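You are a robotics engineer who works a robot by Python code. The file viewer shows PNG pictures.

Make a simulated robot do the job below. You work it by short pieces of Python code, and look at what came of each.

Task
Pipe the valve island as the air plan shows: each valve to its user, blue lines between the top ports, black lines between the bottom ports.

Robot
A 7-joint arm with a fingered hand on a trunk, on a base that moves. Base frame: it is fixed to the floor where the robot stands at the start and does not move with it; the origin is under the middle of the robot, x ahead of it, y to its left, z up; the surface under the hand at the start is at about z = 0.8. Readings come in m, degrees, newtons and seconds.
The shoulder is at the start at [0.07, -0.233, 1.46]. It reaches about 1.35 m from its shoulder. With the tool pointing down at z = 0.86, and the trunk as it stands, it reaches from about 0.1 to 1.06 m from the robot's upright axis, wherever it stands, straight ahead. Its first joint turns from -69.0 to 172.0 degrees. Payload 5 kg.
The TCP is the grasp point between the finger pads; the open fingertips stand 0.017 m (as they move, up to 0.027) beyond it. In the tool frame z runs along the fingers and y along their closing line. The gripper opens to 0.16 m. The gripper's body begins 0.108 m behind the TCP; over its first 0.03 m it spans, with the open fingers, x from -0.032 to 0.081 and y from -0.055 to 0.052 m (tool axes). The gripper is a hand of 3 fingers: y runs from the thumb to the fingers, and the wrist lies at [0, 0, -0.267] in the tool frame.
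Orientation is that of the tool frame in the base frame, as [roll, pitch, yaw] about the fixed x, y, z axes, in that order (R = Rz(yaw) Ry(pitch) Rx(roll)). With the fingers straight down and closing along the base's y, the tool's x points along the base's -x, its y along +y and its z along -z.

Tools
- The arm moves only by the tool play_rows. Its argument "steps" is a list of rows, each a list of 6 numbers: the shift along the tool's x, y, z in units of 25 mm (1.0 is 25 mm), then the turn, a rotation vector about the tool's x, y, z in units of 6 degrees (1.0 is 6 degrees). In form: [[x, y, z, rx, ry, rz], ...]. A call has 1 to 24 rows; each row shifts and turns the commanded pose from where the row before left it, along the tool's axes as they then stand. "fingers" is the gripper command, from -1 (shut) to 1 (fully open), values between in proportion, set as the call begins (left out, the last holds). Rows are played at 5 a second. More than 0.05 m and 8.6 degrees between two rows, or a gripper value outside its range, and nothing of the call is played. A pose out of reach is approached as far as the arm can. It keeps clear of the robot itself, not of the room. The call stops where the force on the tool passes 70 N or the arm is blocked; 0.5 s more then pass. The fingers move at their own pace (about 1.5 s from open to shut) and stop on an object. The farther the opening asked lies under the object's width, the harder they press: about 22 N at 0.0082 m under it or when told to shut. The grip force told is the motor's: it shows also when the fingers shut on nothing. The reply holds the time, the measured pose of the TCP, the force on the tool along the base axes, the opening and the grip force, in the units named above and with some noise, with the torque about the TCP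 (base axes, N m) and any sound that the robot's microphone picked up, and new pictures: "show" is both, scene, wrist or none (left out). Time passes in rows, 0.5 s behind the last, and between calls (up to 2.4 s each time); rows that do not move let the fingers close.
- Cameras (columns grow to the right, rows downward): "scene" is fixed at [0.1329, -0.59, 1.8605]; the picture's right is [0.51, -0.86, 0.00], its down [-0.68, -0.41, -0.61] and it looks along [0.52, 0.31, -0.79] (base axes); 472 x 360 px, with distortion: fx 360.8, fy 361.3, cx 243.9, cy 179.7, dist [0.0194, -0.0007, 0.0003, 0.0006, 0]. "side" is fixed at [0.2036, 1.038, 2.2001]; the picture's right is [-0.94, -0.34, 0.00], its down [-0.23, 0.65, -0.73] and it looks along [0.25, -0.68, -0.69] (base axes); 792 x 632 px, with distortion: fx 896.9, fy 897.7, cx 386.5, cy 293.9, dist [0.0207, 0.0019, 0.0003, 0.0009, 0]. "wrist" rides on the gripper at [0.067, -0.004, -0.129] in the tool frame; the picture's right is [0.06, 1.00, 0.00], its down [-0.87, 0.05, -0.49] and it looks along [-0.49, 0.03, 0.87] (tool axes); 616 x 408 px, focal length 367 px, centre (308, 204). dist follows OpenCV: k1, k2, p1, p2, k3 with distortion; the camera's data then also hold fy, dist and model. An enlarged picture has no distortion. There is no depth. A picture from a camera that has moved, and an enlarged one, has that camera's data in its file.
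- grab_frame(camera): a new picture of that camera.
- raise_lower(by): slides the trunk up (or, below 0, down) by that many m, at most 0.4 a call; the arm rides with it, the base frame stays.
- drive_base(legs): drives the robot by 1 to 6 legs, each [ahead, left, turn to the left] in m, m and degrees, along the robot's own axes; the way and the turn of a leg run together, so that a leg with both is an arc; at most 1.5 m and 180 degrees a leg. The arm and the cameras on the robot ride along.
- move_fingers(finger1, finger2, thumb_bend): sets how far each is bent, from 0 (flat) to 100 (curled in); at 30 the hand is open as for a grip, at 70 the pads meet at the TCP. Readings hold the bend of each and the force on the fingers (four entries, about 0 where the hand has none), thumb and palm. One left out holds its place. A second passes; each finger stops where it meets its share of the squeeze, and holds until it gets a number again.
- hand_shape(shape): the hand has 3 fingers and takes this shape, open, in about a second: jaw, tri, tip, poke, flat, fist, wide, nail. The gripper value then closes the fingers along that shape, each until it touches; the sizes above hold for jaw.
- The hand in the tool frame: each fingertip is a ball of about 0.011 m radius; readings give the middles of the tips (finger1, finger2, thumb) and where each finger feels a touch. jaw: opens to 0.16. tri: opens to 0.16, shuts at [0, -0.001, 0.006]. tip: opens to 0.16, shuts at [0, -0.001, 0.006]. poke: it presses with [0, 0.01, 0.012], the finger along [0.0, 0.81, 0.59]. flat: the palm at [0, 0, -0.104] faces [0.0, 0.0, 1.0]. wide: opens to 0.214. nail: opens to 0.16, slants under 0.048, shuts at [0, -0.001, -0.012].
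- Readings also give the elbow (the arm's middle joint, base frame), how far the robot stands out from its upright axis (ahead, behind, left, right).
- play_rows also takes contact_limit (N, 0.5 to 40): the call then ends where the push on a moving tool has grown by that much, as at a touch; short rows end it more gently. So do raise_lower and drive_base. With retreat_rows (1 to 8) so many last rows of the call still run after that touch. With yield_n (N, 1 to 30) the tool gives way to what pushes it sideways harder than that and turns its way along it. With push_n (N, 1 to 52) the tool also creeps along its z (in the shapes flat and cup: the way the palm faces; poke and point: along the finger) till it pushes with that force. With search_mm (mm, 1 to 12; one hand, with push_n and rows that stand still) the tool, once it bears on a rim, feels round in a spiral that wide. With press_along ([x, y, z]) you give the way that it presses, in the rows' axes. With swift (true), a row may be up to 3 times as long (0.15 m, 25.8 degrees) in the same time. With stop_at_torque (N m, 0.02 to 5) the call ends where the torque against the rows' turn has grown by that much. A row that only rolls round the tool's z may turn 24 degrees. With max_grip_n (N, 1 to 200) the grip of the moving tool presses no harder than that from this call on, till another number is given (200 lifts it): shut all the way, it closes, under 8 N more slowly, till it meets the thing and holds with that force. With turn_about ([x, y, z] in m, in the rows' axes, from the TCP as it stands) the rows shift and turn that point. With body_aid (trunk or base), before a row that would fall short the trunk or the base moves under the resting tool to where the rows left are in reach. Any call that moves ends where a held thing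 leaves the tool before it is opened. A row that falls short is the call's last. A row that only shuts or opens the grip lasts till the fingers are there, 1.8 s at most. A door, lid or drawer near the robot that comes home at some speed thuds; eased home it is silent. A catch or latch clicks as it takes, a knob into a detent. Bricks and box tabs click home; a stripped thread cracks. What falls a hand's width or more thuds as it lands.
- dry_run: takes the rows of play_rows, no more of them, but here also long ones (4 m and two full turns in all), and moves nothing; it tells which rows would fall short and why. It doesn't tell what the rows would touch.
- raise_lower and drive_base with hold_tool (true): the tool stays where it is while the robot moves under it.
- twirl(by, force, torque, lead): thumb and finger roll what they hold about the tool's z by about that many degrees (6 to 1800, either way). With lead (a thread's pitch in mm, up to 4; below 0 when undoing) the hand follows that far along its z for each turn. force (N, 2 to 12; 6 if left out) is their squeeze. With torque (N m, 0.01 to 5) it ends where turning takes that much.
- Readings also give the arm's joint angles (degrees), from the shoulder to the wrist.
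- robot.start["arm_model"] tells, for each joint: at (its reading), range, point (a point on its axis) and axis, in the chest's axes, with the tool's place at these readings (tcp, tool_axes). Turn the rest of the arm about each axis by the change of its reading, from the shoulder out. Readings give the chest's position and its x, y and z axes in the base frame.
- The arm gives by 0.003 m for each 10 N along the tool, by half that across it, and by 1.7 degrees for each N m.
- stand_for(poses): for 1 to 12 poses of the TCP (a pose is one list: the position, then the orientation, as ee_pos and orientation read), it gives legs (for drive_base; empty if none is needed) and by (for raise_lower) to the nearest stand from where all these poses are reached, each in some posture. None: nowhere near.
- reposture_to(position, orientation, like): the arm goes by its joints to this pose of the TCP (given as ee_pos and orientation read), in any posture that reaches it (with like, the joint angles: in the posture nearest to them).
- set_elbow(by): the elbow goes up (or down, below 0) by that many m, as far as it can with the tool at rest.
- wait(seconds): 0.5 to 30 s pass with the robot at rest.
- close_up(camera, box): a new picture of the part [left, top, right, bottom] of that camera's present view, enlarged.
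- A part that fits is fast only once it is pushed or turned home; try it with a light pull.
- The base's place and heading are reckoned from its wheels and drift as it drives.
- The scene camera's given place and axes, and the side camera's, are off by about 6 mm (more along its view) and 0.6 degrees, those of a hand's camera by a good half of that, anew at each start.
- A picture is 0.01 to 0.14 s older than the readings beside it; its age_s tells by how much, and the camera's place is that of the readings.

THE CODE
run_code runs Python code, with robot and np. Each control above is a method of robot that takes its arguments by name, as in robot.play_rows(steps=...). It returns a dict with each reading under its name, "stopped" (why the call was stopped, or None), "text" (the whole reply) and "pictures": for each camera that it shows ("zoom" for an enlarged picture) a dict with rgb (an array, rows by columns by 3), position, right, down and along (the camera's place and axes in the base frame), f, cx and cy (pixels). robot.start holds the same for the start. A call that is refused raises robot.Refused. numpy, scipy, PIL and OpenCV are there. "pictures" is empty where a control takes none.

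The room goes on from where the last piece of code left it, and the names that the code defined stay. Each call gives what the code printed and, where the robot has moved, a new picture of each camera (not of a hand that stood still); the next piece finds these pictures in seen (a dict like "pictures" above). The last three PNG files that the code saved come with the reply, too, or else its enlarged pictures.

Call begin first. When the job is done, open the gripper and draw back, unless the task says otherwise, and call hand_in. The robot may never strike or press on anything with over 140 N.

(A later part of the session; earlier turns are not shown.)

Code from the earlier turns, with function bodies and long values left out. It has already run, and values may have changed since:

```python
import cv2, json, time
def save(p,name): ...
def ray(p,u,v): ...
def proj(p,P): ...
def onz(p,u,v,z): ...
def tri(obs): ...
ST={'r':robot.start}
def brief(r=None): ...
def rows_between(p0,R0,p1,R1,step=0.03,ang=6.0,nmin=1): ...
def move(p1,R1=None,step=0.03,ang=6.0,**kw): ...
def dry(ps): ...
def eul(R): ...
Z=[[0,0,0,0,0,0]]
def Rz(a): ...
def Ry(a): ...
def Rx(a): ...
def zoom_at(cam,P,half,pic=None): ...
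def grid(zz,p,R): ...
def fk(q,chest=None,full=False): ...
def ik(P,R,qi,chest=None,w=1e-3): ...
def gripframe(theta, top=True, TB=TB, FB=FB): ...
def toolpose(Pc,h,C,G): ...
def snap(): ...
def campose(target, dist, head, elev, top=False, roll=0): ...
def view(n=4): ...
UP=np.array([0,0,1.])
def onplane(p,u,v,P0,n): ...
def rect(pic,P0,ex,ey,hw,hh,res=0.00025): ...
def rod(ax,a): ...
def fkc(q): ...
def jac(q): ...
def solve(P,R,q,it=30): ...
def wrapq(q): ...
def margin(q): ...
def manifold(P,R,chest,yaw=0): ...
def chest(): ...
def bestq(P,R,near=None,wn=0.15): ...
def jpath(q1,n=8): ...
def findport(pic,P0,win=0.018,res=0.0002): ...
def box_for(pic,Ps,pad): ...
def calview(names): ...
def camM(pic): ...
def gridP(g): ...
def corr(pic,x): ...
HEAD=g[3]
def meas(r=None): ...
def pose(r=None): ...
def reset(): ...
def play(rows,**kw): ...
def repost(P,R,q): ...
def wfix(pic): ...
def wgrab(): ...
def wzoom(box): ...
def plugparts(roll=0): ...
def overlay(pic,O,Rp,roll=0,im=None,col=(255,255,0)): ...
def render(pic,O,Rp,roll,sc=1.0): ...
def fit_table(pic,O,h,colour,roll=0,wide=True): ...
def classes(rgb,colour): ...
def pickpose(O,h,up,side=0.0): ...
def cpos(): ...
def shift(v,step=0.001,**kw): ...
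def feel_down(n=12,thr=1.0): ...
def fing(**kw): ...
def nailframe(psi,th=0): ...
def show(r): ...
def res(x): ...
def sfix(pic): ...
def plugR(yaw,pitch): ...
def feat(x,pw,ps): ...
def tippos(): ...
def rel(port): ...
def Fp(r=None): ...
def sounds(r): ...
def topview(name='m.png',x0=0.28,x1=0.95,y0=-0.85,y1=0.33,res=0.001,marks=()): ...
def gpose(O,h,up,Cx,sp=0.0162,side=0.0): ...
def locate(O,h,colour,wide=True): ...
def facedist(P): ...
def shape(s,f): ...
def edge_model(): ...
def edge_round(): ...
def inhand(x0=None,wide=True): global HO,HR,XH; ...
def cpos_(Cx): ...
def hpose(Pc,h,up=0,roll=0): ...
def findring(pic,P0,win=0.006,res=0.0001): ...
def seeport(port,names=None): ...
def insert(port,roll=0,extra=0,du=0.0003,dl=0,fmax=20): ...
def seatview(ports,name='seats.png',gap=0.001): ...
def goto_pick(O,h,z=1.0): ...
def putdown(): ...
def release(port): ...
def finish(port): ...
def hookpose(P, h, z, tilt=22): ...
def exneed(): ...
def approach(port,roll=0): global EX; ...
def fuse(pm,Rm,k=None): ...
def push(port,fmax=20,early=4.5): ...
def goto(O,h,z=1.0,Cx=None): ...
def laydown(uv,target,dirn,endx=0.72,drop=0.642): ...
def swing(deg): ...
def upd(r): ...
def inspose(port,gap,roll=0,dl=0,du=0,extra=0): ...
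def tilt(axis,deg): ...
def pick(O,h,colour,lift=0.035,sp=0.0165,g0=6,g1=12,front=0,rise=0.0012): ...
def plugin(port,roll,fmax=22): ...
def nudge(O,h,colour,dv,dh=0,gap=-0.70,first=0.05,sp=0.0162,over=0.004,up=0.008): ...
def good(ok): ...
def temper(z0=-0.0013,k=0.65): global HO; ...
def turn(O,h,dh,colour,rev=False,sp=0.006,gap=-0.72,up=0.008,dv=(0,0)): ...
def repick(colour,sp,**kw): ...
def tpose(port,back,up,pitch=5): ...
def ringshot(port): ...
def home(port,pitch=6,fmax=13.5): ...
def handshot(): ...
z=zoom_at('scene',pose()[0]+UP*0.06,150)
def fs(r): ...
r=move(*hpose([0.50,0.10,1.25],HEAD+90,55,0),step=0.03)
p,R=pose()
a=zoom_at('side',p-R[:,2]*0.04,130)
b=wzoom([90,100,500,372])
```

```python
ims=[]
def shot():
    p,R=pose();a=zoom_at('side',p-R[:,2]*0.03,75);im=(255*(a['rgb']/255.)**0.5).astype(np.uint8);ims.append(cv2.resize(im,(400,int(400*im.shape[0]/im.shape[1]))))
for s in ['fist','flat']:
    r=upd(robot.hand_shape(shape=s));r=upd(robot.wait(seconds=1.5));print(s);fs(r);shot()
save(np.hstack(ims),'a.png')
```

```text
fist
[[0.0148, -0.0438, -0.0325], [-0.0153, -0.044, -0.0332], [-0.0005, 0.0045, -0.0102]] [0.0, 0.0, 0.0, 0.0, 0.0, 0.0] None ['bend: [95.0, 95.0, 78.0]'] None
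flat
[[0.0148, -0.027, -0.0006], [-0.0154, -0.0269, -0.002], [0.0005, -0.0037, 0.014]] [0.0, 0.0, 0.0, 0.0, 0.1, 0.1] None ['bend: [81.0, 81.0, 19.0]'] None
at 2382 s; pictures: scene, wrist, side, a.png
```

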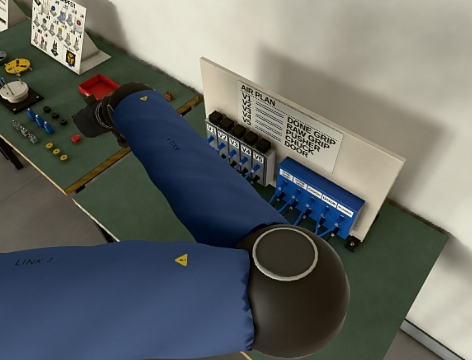

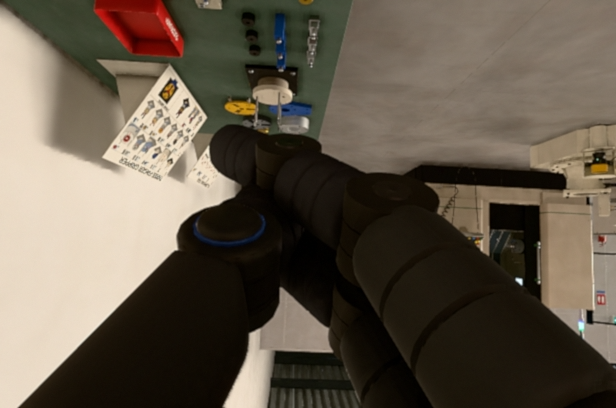

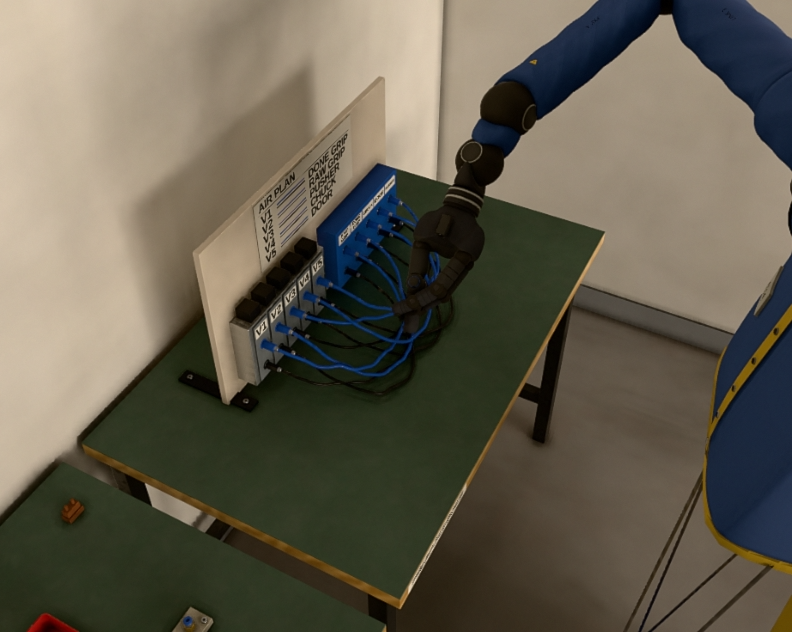

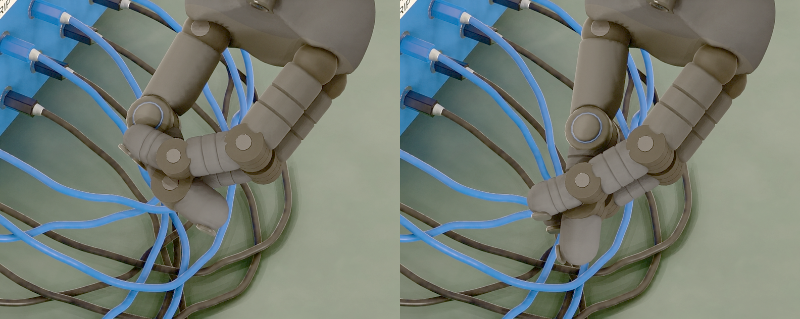

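```python
ims=[]
r=upd(robot.hand_shape(shape='fist'));r=upd(robot.wait(seconds=1.5));fs(r);shot()
r=upd(robot.move_fingers(thumb_bend=10));fs(r);shot()
r=upd(robot.wait(seconds=1.5));fs(r);shot()
save(np.hstack(ims),'a.png')
```

```text
[[0.0152, -0.046, -0.0383], [-0.0142, -0.0459, -0.0365], [0.0, 0.0065, -0.0088]] [0.0, 0.1, 0.0, 0.1, 0.1, 0.0] None ['bend: [98.0, 97.0, 80.0]'] None
[[0.0152, -0.0557, -0.0399], [-0.0154, -0.0558, -0.0378], [0.0002, -0.015, -0.0006]] [0.1, 0.0, 0.0, 0.0, 0.0, 0.1] None ['bend: [99.0, 99.0, 68.0]'] None
[[0.0143, -0.0623, -0.0425], [-0.0148, -0.0623, -0.0404], [0.0003, -0.0299, 0.006]] [0.1, 0.0, 0.1, 0.0, 0.1, 0.0] None ['bend: [100.0, 100.0, 42.0]'] None
at 2387 s; pictures: scene, wrist, side, a.png
```

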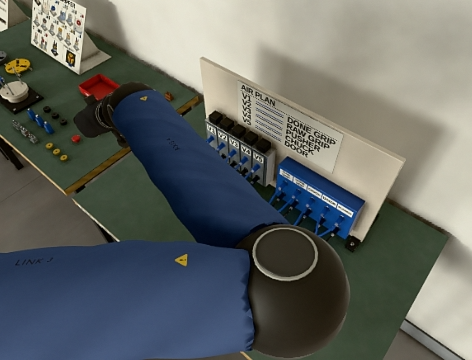

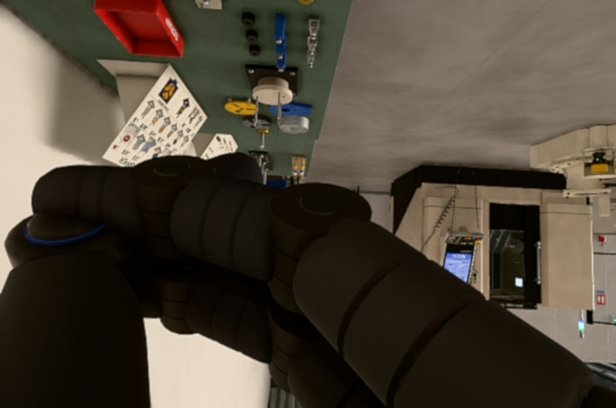

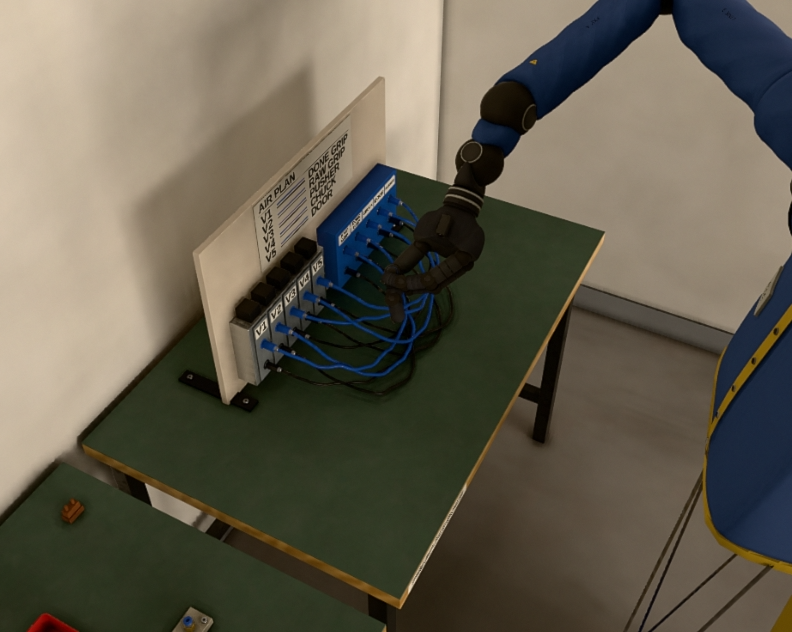

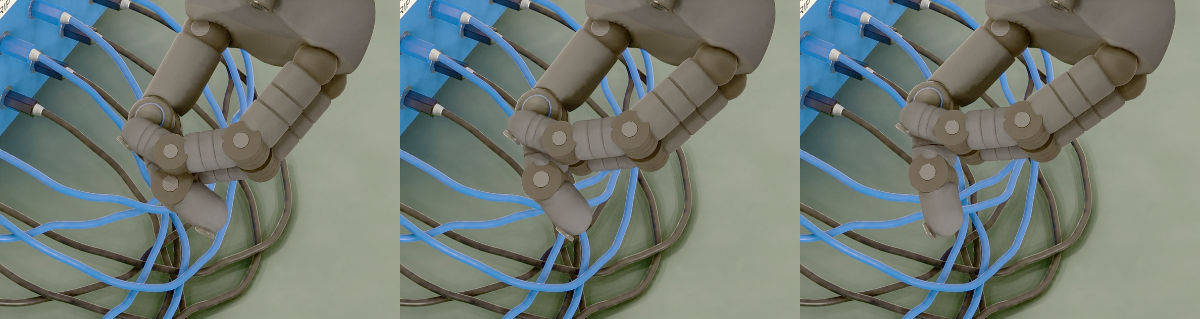

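```python
ims=[]
r=upd(robot.move_fingers(finger1=30,finger2=30,thumb_bend=10));fs(r);shot()
for k in range(3):
    r=upd(robot.wait(seconds=3));fs(r);shot()
save(np.hstack(ims),'a.png')
```

```text
[[0.0145, -0.0583, -0.035], [-0.0156, -0.0576, -0.0325], [0.0004, -0.0196, 0.0027]] [0.0, 0.0, 0.0, 0.0, 0.1, 0.0] None ['bend: [98.0, 97.0, 65.0]'] None
[[0.0145, -0.0583, -0.035], [-0.015, -0.0572, -0.0326], [0.0, -0.0199, 0.0039]] [0.0, 0.0, 0.0, 0.1, 0.1, 0.0] None ['bend: [98.0, 97.0, 65.0]'] None
[[0.0145, -0.0583, -0.035], [-0.015, -0.0572, -0.0326], [0.0, -0.0199, 0.0039]] [0.0, 0.1, 0.0, 0.1, 0.1, 0.0] None ['bend: [98.0, 97.0, 65.0]'] None
[[0.0145, -0.0583, -0.035], [-0.015, -0.0572, -0.0326], [0.0, -0.0199, 0.0039]] [0.0, 0.1, 0.1, 0.0, 0.1, 0.0] None ['bend: [98.0, 97.0, 65.0]'] None
at 2397 s; pictures: scene, wrist, side, a.png
```

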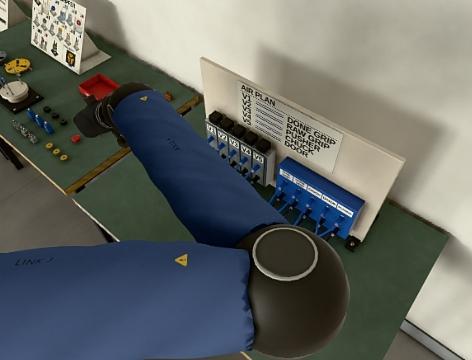

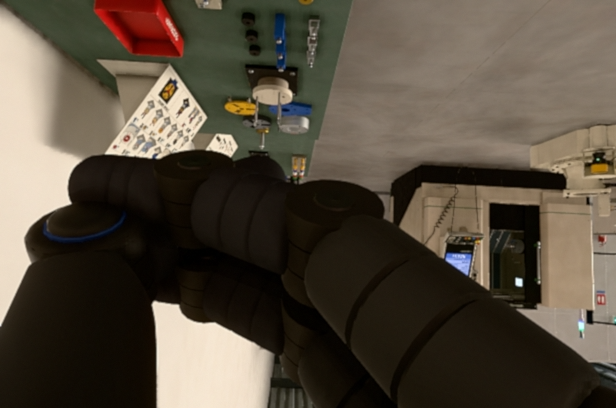

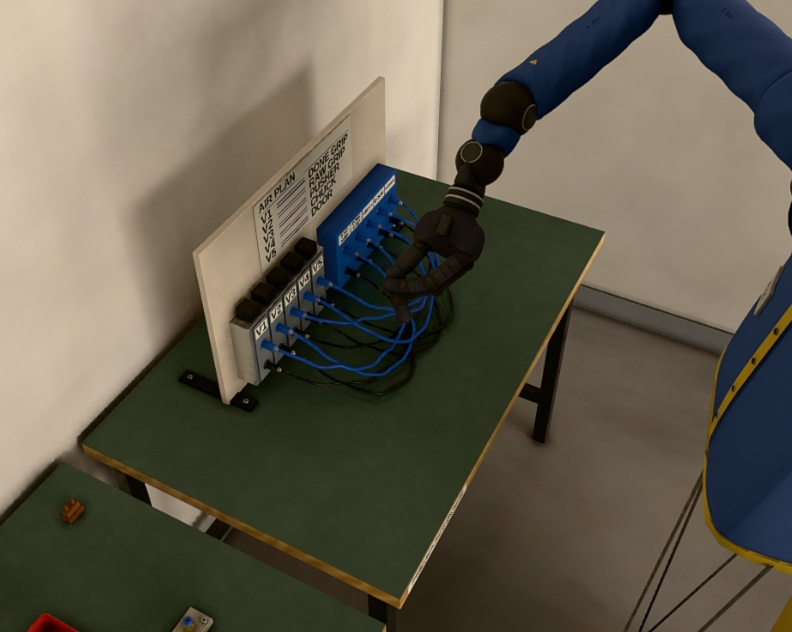

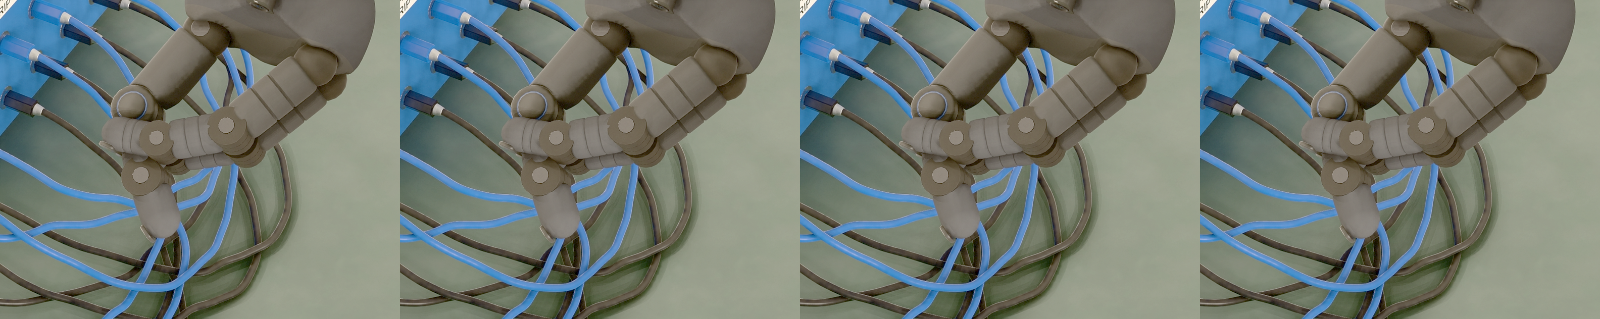

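```python
ims=[]
r=upd(robot.hand_shape(shape='jaw'));fs(r);shot()
for k in range(6):
    r=upd(robot.wait(seconds=3));fs(r)
    if k%2: shot()
    if r['fingertips'][0][1]>0.07: break
save(np.hstack(ims),'a.png')
```

```text
[[0.0152, -0.0491, -0.0264], [-0.0154, -0.0479, -0.0252], [0.0001, -0.024, 0.0148]] [0.0, 0.0, 0.1, 0.0, 0.0, 0.2] None ['bend: [94.0, 93.0, 33.0]'] None
[[0.0158, -0.0481, -0.0274], [-0.0148, -0.0476, -0.024], [0.0001, -0.024, 0.0148]] [0.1, 0.1, 0.0, 0.0, 0.0, 0.1] None ['bend: [93.0, 93.0, 33.0]'] None
[[0.0142, -0.0482, -0.0258], [-0.0148, -0.0476, -0.024], [-0.0005, -0.0232, 0.0151]] [0.0, 0.0, 0.1, 0.1, 0.1, 0.0] None ['bend: [93.0, 93.0, 33.0]'] None
[[0.0142, -0.0482, -0.0258], [-0.0148, -0.0476, -0.024], [-0.0005, -0.0232, 0.0151]] [0.0, 0.0, 0.1, 0.0, 0.0, 0.0] None ['bend: [93.0, 93.0, 33.0]'] None
[[0.0142, -0.0482, -0.0258], [-0.0148, -0.0476, -0.024], [-0.0005, -0.0232, 0.0151]] [0.0, 0.1, 0.0, 0.1, 0.1, 0.0] None ['bend: [93.0, 93.0, 33.0]'] None
[[0.0142, -0.0482, -0.0258], [-0.0148, -0.0476, -0.024], [-0.0005, -0.0232, 0.0151]] [0.0, 0.0, 0.0, 0.0, 0.1, 0.0] None ['bend: [93.0, 93.0, 33.0]'] None
[[0.0142, -0.0482, -0.0258], [-0.0148, -0.0476, -0.024], [-0.0005, -0.0232, 0.0151]] [0.0, 0.0, 0.1, 0.0, 0.0, 0.1] None ['bend: [93.0, 93.0, 33.0]'] None
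at 2416 s; pictures: scene, wrist, side, a.png
```

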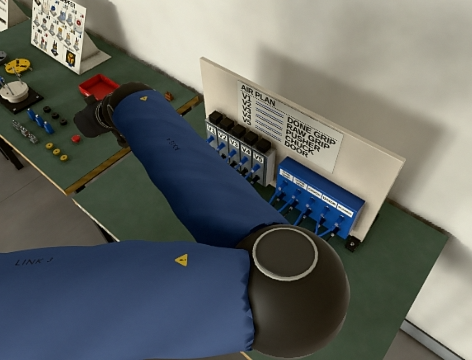

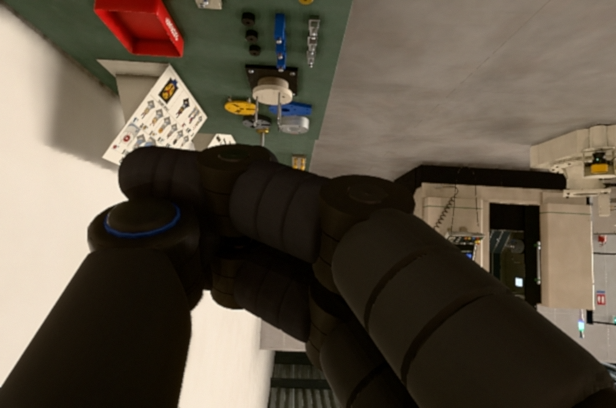

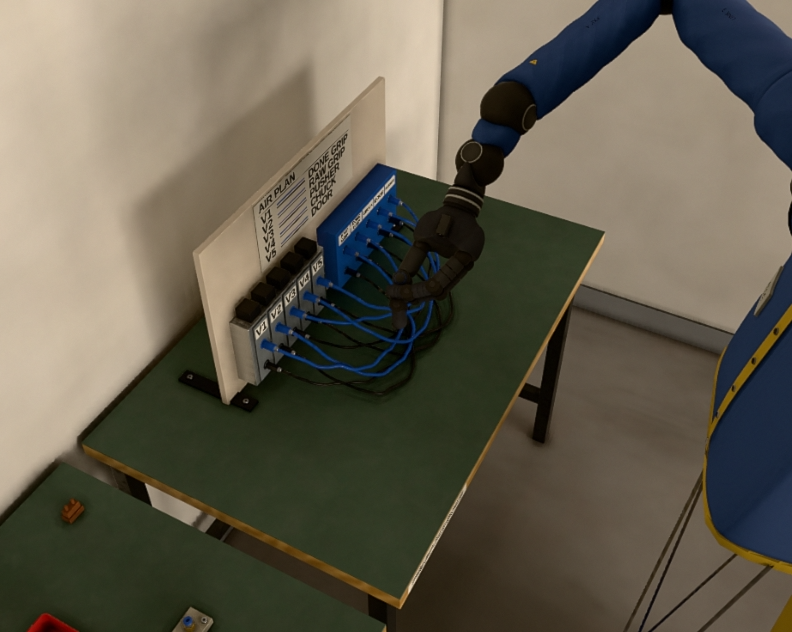

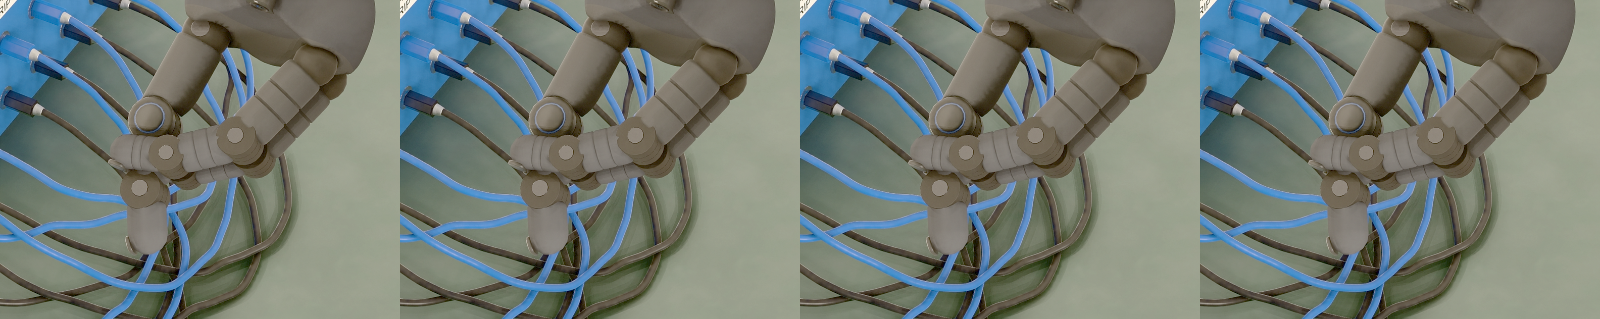

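```python
ims=[]
r=upd(robot.hand_shape(shape='flat'));r=upd(robot.wait(seconds=1));fs(r);shot()
r=upd(robot.move_fingers(thumb_bend=100));fs(r);shot()
r=upd(robot.move_fingers(finger1=30,finger2=30,thumb_bend=100));fs(r);shot()
r=upd(robot.wait(seconds=2));fs(r);shot()
save(np.hstack(ims),'a.png')
```

```text
[[0.0147, -0.0375, -0.009], [-0.0146, -0.0361, -0.0087], [-0.0001, -0.0122, 0.016]] [0.0, 0.0, 0.1, 0.1, 0.0, 0.0] None ['bend: [85.0, 85.0, 19.0]'] None
[[0.0151, -0.0399, -0.012], [-0.0144, -0.0393, -0.0115], [0.0001, -0.007, 0.0107]] [0.0, 0.0, 0.1, 0.0, 0.1, 0.1] None ['bend: [87.0, 86.0, 32.0]'] None
[[0.0151, -0.0422, -0.017], [-0.0152, -0.0414, -0.016], [0.0004, -0.002, 0.0056]] [0.1, 0.0, 0.1, 0.0, 0.0, 0.1] None ['bend: [89.0, 89.0, 34.0]'] None
[[0.0151, -0.0422, -0.017], [-0.0152, -0.0414, -0.016], [0.0004, -0.0051, 0.0078]] [0.0, 0.0, 0.0, 0.0, 0.1, 0.0] None ['bend: [89.0, 89.0, 34.0]'] None
at 2425 s; pictures: scene, wrist, side, a.png
```

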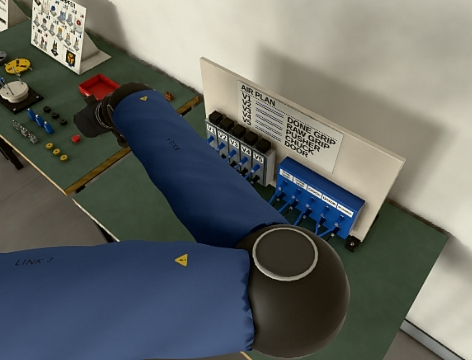

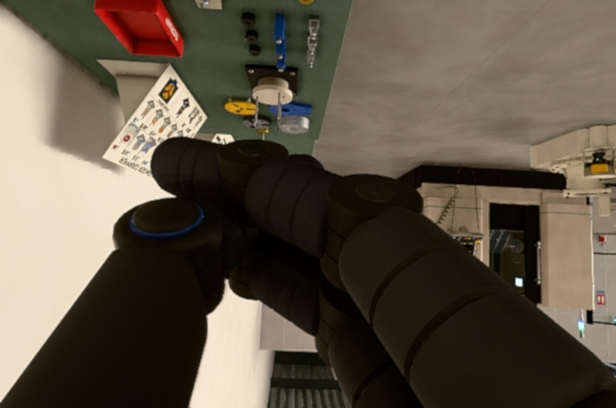

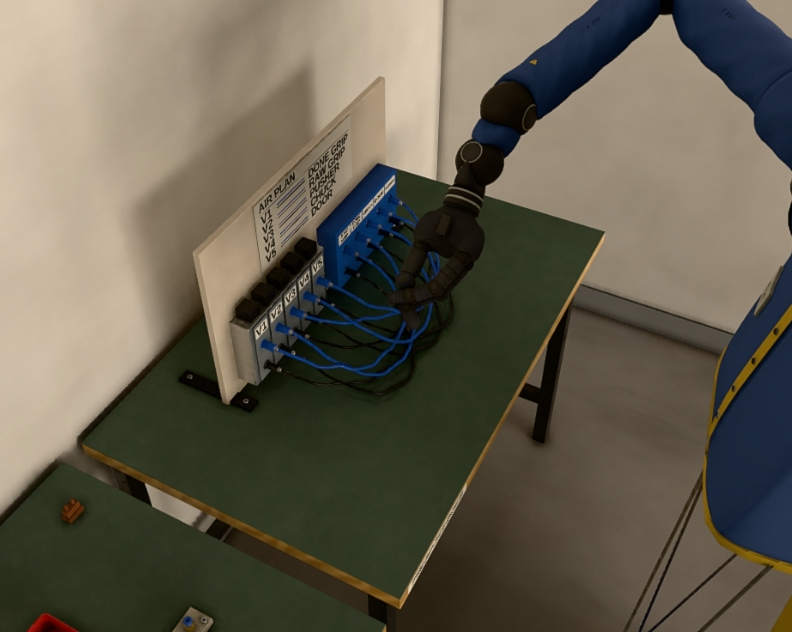

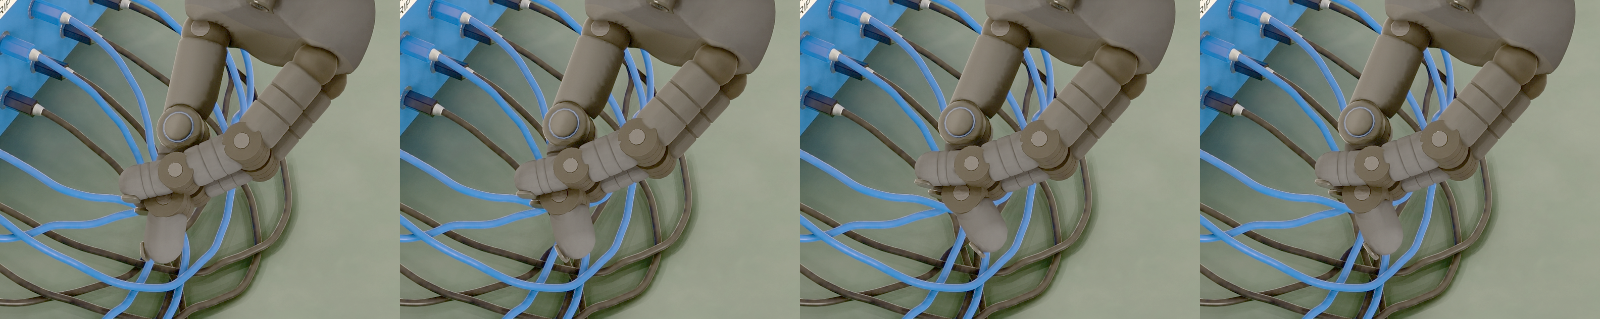

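```python
ims=[]
for k in range(5):
    r=upd(robot.move_fingers(finger1=0));fs(r)
shot()
for k in range(4):
    r=upd(robot.move_fingers(finger1=0,finger2=100,thumb_bend=0));fs(r)
shot()
save(np.hstack(ims),'a.png')
```

```text
[[0.015, -0.0403, -0.0198], [-0.0155, -0.0402, -0.0168], [0.0006, -0.0007, 0.0073]] [0.0, 0.0, 0.1, 0.0, 0.0, 0.1] None ['bend: [90.0, 89.0, 35.0]'] None
[[0.0147, -0.0404, -0.0207], [-0.0155, -0.0404, -0.0171], [0.0004, 0.0004, 0.0062]] [0.1, 0.0, 0.0, 0.0, 0.1, 0.0] None ['bend: [90.0, 89.0, 35.0]'] None
[[0.0152, -0.0389, -0.0204], [-0.0154, -0.0396, -0.0171], [-0.0003, 0.0, 0.0076]] [0.0, 0.0, 0.1, 0.0, 0.0, 0.1] None ['bend: [90.0, 89.0, 35.0]'] None
[[0.0152, -0.0389, -0.0204], [-0.0154, -0.0396, -0.0171], [-0.0003, 0.0017, 0.0049]] [0.0, 0.0, 0.0, 0.0, 0.1, 0.0] None ['bend: [90.0, 89.0, 35.0]'] None
[[0.0156, -0.0374, -0.02], [-0.0154, -0.0396, -0.0171], [0.0002, 0.0016, 0.0067]] [0.1, 0.1, 0.0, 0.1, 0.0, 0.0] None ['bend: [90.0, 89.0, 34.0]'] None
[[0.0152, -0.0403, -0.0207], [-0.0149, -0.0391, -0.0225], [0.0005, -0.0042, 0.0108]] [0.0, 0.0, 0.0, 0.0, 0.0, 0.0] None ['bend: [90.0, 91.0, 34.0]'] None
[[0.0152, -0.0403, -0.0207], [-0.0159, -0.038, -0.022], [-0.0001, -0.0049, 0.0108]] [0.0, 0.0, 0.0, 0.0, 0.1, 0.0] None ['bend: [90.0, 90.0, 33.0]'] None
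[[0.0154, -0.0392, -0.0196], [-0.0147, -0.0376, -0.022], [0.0008, -0.0054, 0.0126]] [0.0, 0.1, 0.1, 0.0, 0.1, 0.0] None ['bend: [90.0, 90.0, 32.0]'] None
[[0.0154, -0.0392, -0.0196], [-0.0147, -0.0376, -0.022], [0.0009, -0.0038, 0.0112]] [0.0, 0.0, 0.0, 0.0, 0.0, 0.1] None ['bend: [90.0, 90.0, 32.0]'] None
at 2435 s; pictures: scene, wrist, side, a.png
```

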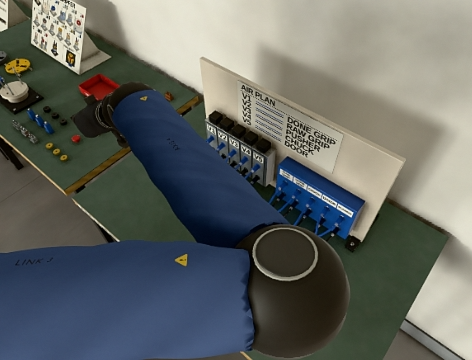

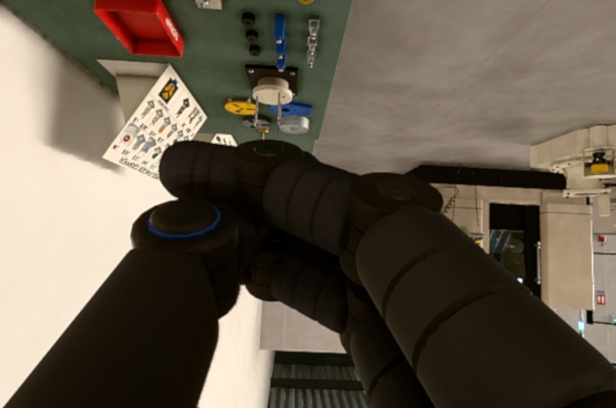

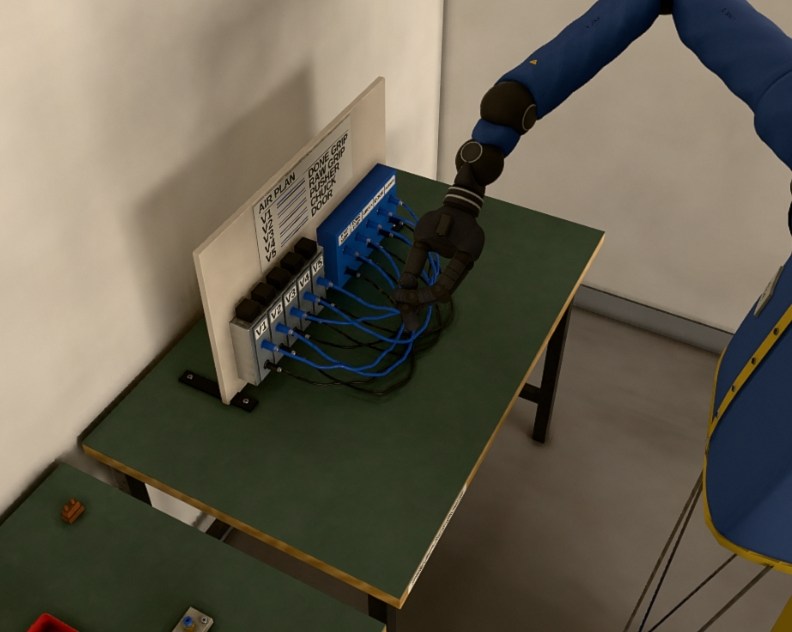

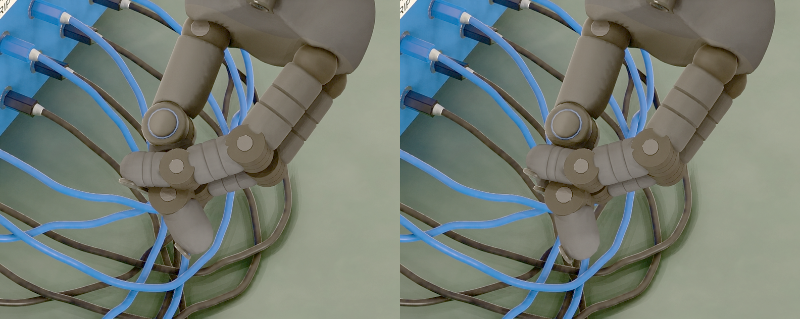

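```python
ims=[]
r=upd(robot.hand_shape(shape='poke'));fs(r);shot()
r=upd(robot.wait(seconds=3));fs(r);shot()
r=play(Z*10,fingers=-1);fs(r);shot()
r=upd(robot.wait(seconds=3));fs(r);shot()
save(np.hstack(ims),'a.png')
```

```text
[[0.0146, -0.0075, -0.0378], [-0.0155, -0.0084, -0.038], [0.0001, 0.0347, -0.0131]] [0.0, 0.1, 0.1, 0.1, 0.1, 0.1] None ['bend: [88.0, 88.0, 99.0]'] None
[[0.0155, -0.0057, -0.0383], [-0.0149, -0.006, -0.0377], [0.0002, 0.0376, -0.0145]] [0.0, 0.0, 0.0, 0.1, 0.0, 0.0] None ['bend: [88.0, 87.0, 100.0]'] None
[[0.0155, -0.0057, -0.0383], [-0.0149, -0.006, -0.0377], [0.0002, 0.0376, -0.0145]] [0.0, 0.0, 0.0, 0.0, 0.0, 0.0] None ['bend: [88.0, 87.0, 100.0]'] None
[[0.0155, -0.0057, -0.0383], [-0.0149, -0.006, -0.0377], [0.0002, 0.0376, -0.0145]] [0.0, 0.0, 0.0, 0.1, 0.1, 0.0] None ['bend: [88.0, 87.0, 100.0]'] None
at 2444 s; pictures: scene, wrist, side, a.png
```

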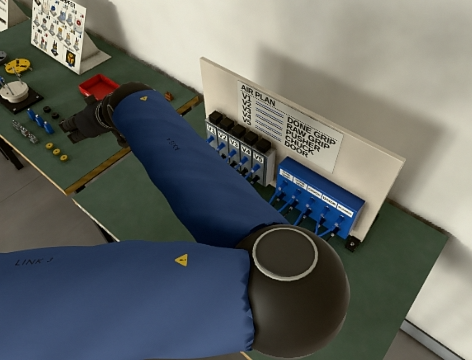

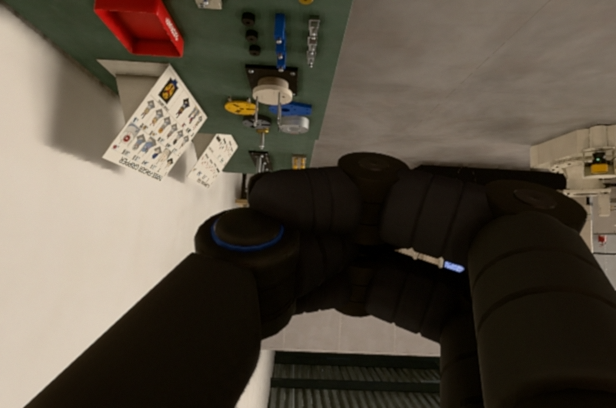

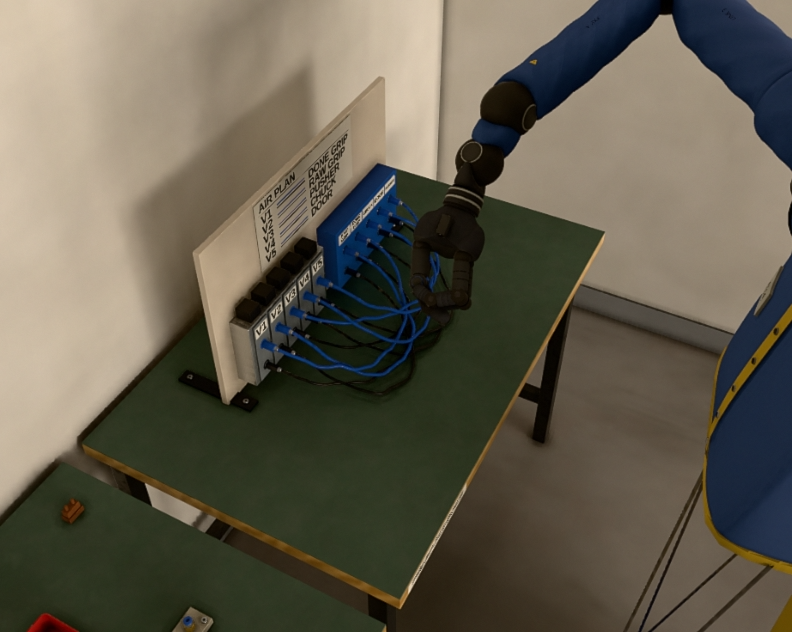

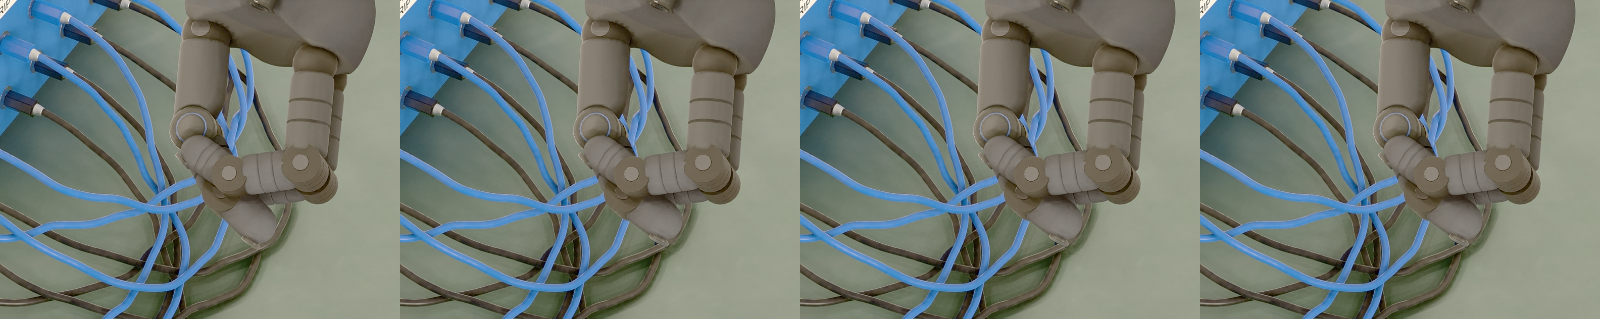

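```python
ims=[]
r=upd(robot.move_fingers(thumb_bend=0));fs(r);shot()
r=upd(robot.wait(seconds=2));fs(r);shot()
r=upd(robot.move_fingers(thumb_bend=0));fs(r);shot()
save(np.hstack(ims),'a.png')
```

```text
[[0.0145, -0.0022, -0.0392], [-0.0154, -0.0015, -0.0391], [-0.0004, 0.0384, -0.0087]] [0.0, 0.0, 0.0, 0.0, 0.1, 0.0] None ['bend: [87.0, 86.0, 31.0]'] None
[[0.0145, -0.0022, -0.0392], [-0.0154, -0.0015, -0.0391], [0.0003, 0.0381, -0.0078]] [0.1, 0.0, 0.0, 0.0, 0.0, 0.0] None ['bend: [87.0, 86.0, 31.0]'] None
[[0.0145, -0.0022, -0.0392], [-0.0145, -0.0009, -0.0386], [-0.0005, 0.0373, -0.0074]] [0.0, 0.0, 0.0, 0.0, 0.0, 0.0] None ['bend: [87.0, 86.0, 31.0]'] None
at 2448 s; pictures: scene, wrist, side, a.png
```

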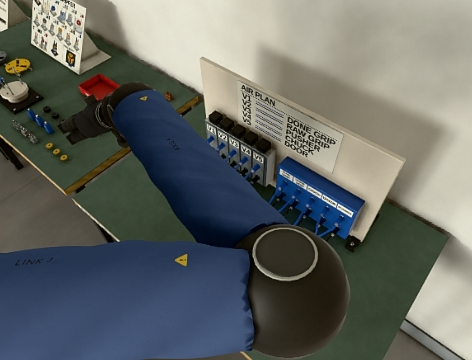

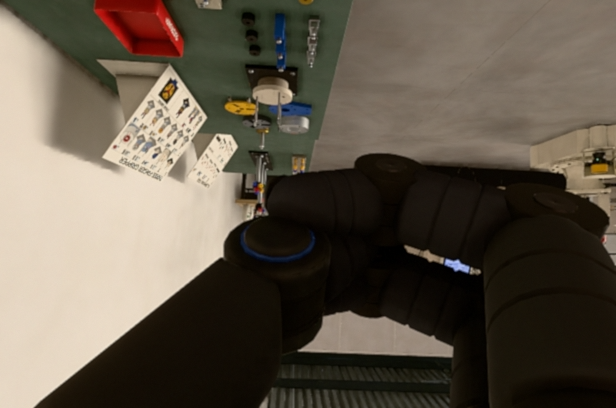

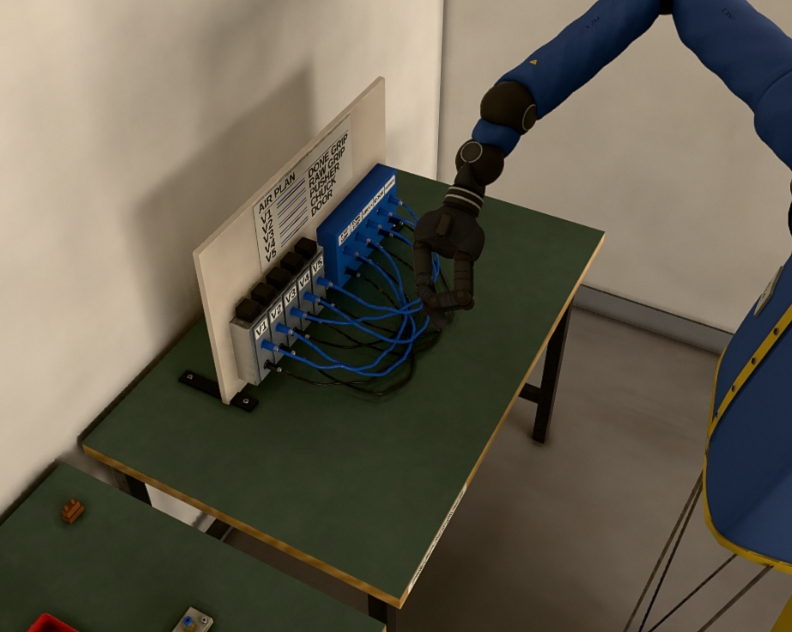

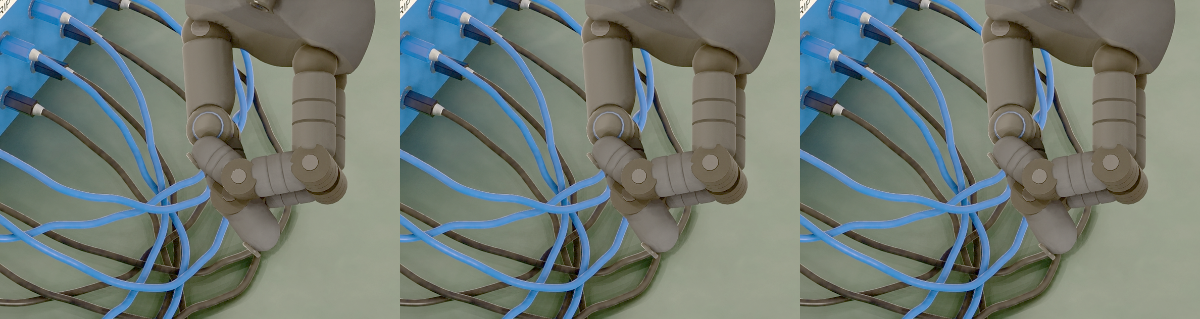

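```python
ims=[]
def free(r): return r['fingertips'][0][1]>0.06 and r['fingertips'][1][1]>0.06
for k in range(4):
    r=upd(robot.hand_shape(shape='wide'));r=upd(robot.wait(seconds=1));print('wide',end=' ');fs(r)
    if k in (0,3): shot()
    if free(r): break
    r=upd(robot.hand_shape(shape='poke'));r=upd(robot.wait(seconds=1));print('poke',end=' ');fs(r)
    if k in (0,3): shot()
save(np.hstack(ims),'a.png')
```

```text
wide [[0.0161, -0.03, -0.019], [-0.0155, -0.03, -0.0179], [0.0002, 0.0049, 0.0069]] [0.0, 0.1, 0.0, 0.1, 0.0, 0.0] None ['bend: [88.0, 87.0, 33.0]'] None
poke [[0.0147, -0.0068, -0.0372], [-0.0147, -0.0062, -0.0363], [0.0002, 0.0363, -0.0145]] [0.0, 0.1, 0.0, 0.1, 0.0, 0.1] None ['bend: [87.0, 87.0, 100.0]'] None
wide [[0.0148, -0.0285, -0.0123], [-0.0152, -0.0276, -0.0122], [0.0001, 0.0084, 0.0055]] [0.1, 0.0, 0.0, 0.0, 0.0, 0.1] None ['bend: [85.0, 85.0, 33.0]'] None
poke [[0.0149, -0.0028, -0.0359], [-0.0149, -0.0023, -0.0356], [0.0007, 0.0382, -0.0172]] [0.0, 0.0, 0.1, 0.0, 0.0, 0.0] None ['bend: [86.0, 85.0, 100.0]'] None
wide [[0.0142, -0.0212, -0.0132], [-0.0147, -0.0211, -0.0104], [-0.0001, 0.0147, 0.0018]] [0.0, 0.0, 0.0, 0.0, 0.1, 0.0] None ['bend: [84.0, 83.0, 33.0]'] None
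poke [[0.0145, -0.0016, -0.0338], [-0.0156, -0.0011, -0.0354], [0.0004, 0.0395, -0.0188]] [0.0, 0.0, 0.0, 0.1, 0.0, 0.0] None ['bend: [85.0, 84.0, 100.0]'] None
wide [[0.0156, -0.0158, -0.0106], [-0.0151, -0.0159, -0.0115], [-0.0001, 0.0193, -0.0003]] [0.1, 0.0, 0.0, 0.0, 0.1, 0.0] None ['bend: [82.0, 82.0, 34.0]'] None
poke [[0.0151, 0.0004, -0.0317], [-0.0155, 0.0003, -0.0314], [0.0, 0.0393, -0.0191]] [0.0, 0.0, 0.0, 0.0, 0.0, 0.0] None ['bend: [83.0, 83.0, 100.0]'] None
at 2467 s; pictures: scene, wrist, side, a.png
```

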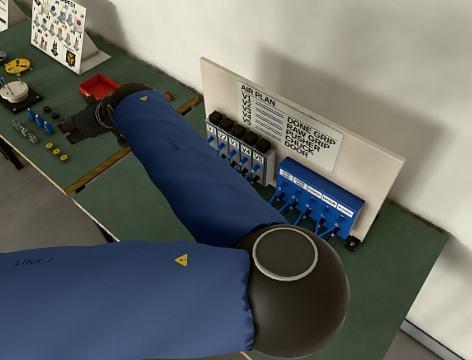

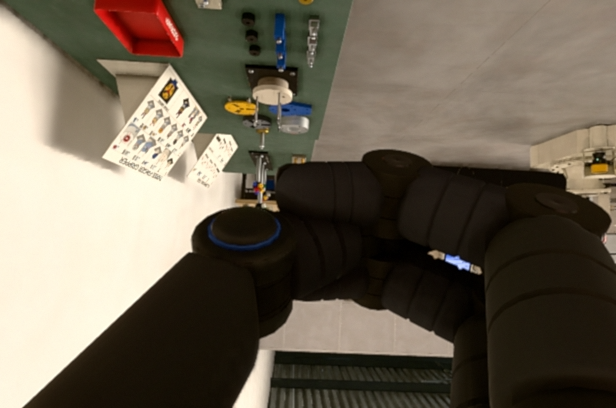

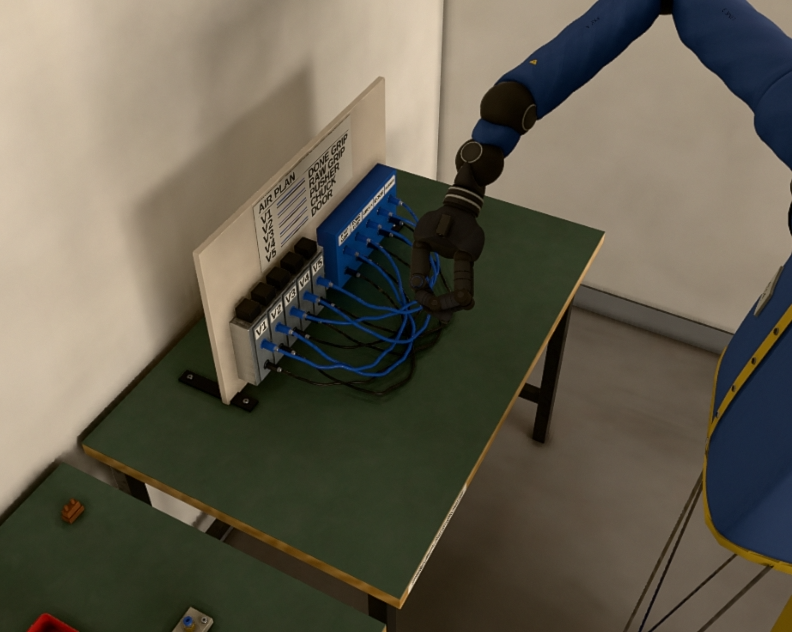

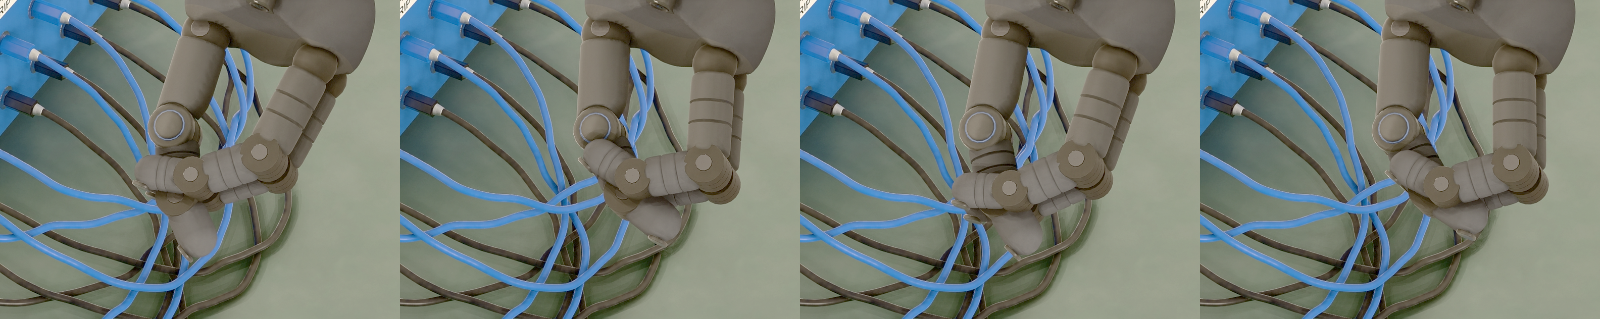

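```python
ims=[]
for k in range(20):
    r=upd(robot.hand_shape(shape='wide'));r=upd(robot.wait(seconds=0.6));print('wide',r['fingertips'])
    if free(r): break
    if k%6==5: shot()
    r=upd(robot.hand_shape(shape='poke'));r=upd(robot.wait(seconds=0.6))
shot();save(np.hstack(ims),'a.png')
```

```text
wide [[0.0152, 0.1179, -0.0111], [-0.0151, 0.1175, -0.0111], [0.0005, -0.12, -0.015]]
at 2468 s; pictures: scene, wrist, side, a.png
```

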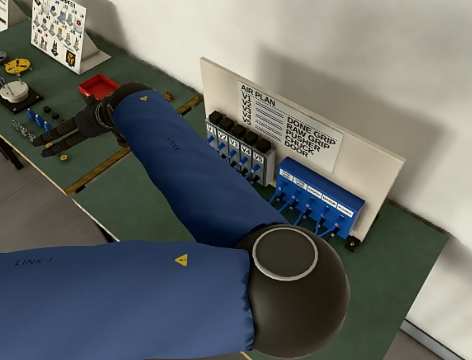

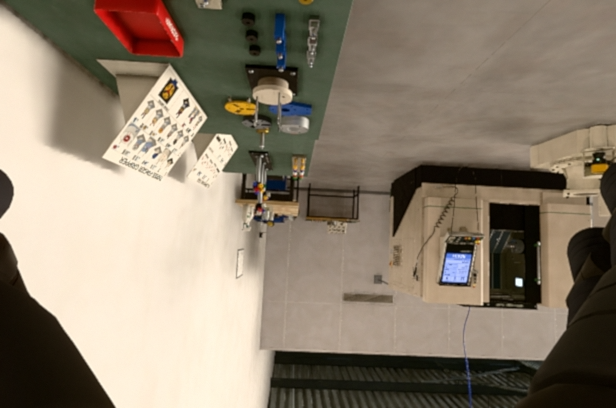

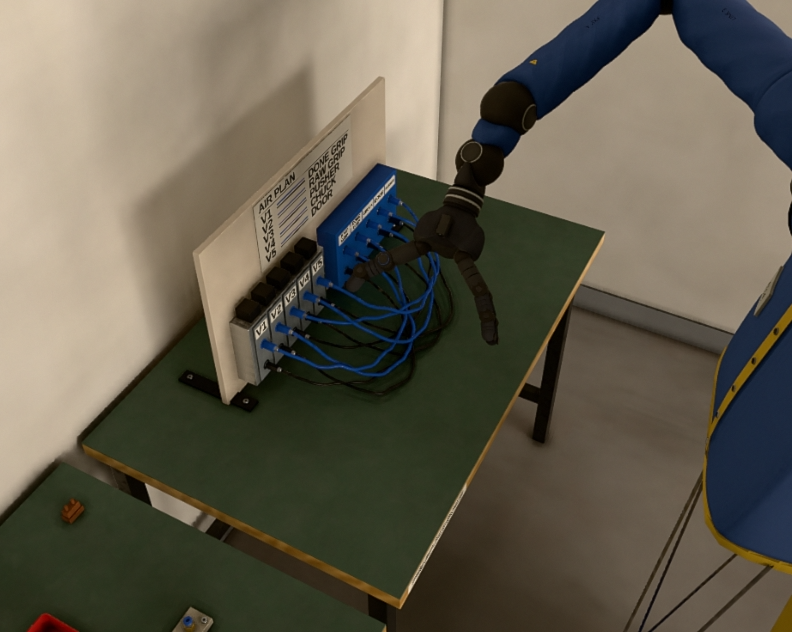

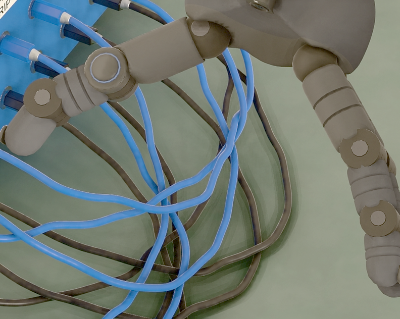

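```python
ims=[]
def shot2():
    p,R=pose();a=zoom_at('side',p-R[:,2]*0.05,150);im=(255*(a['rgb']/255.)**0.5).astype(np.uint8)
    for y in np.arange(-0.14,0.141,0.02):
        for z in np.arange(-0.12,0.021,0.02):
            u,v=proj(sfix(a),p+R@np.array([0,y,z]))[0];cv2.circle(im,(int(u),int(v)),1 if abs(y)+abs(z)>1e-6 else 3,(255,255,0),-1)
    ims.append(im)
r=upd(robot.hand_shape(shape='jaw'));fs(r)
for tb in (38,52):
    r=upd(robot.move_fingers(finger1=0,finger2=0,thumb_bend=tb));r=upd(robot.wait(seconds=1));fs(r);shot2()
save(np.hstack(ims),'a.png')
```

```text
[[0.0147, 0.0921, 0.0051], [-0.0153, 0.0907, 0.0061], [-0.0003, -0.0932, 0.0037]] [0.0, 0.0, 0.1, 0.0, 0.1, 0.1] None ['bend: [29.0, 29.0, 20.0]'] None
[[0.015, 0.1269, -0.0174], [-0.0151, 0.1271, -0.0171], [0.0, -0.106, -0.002]] [0.1, 0.0, 0.1, 0.0, 0.0, 0.1] None ['bend: [0.0, 0.0, 18.0]'] None
[[0.015, 0.1269, -0.0174], [-0.0151, 0.1271, -0.0171], [0.0, -0.0928, 0.0032]] [0.1, 0.1, 0.1, 0.0, 0.1, 0.0] None ['bend: [0.0, 0.0, 18.0]'] None
at 2473 s; pictures: scene, wrist, side, a.png
```

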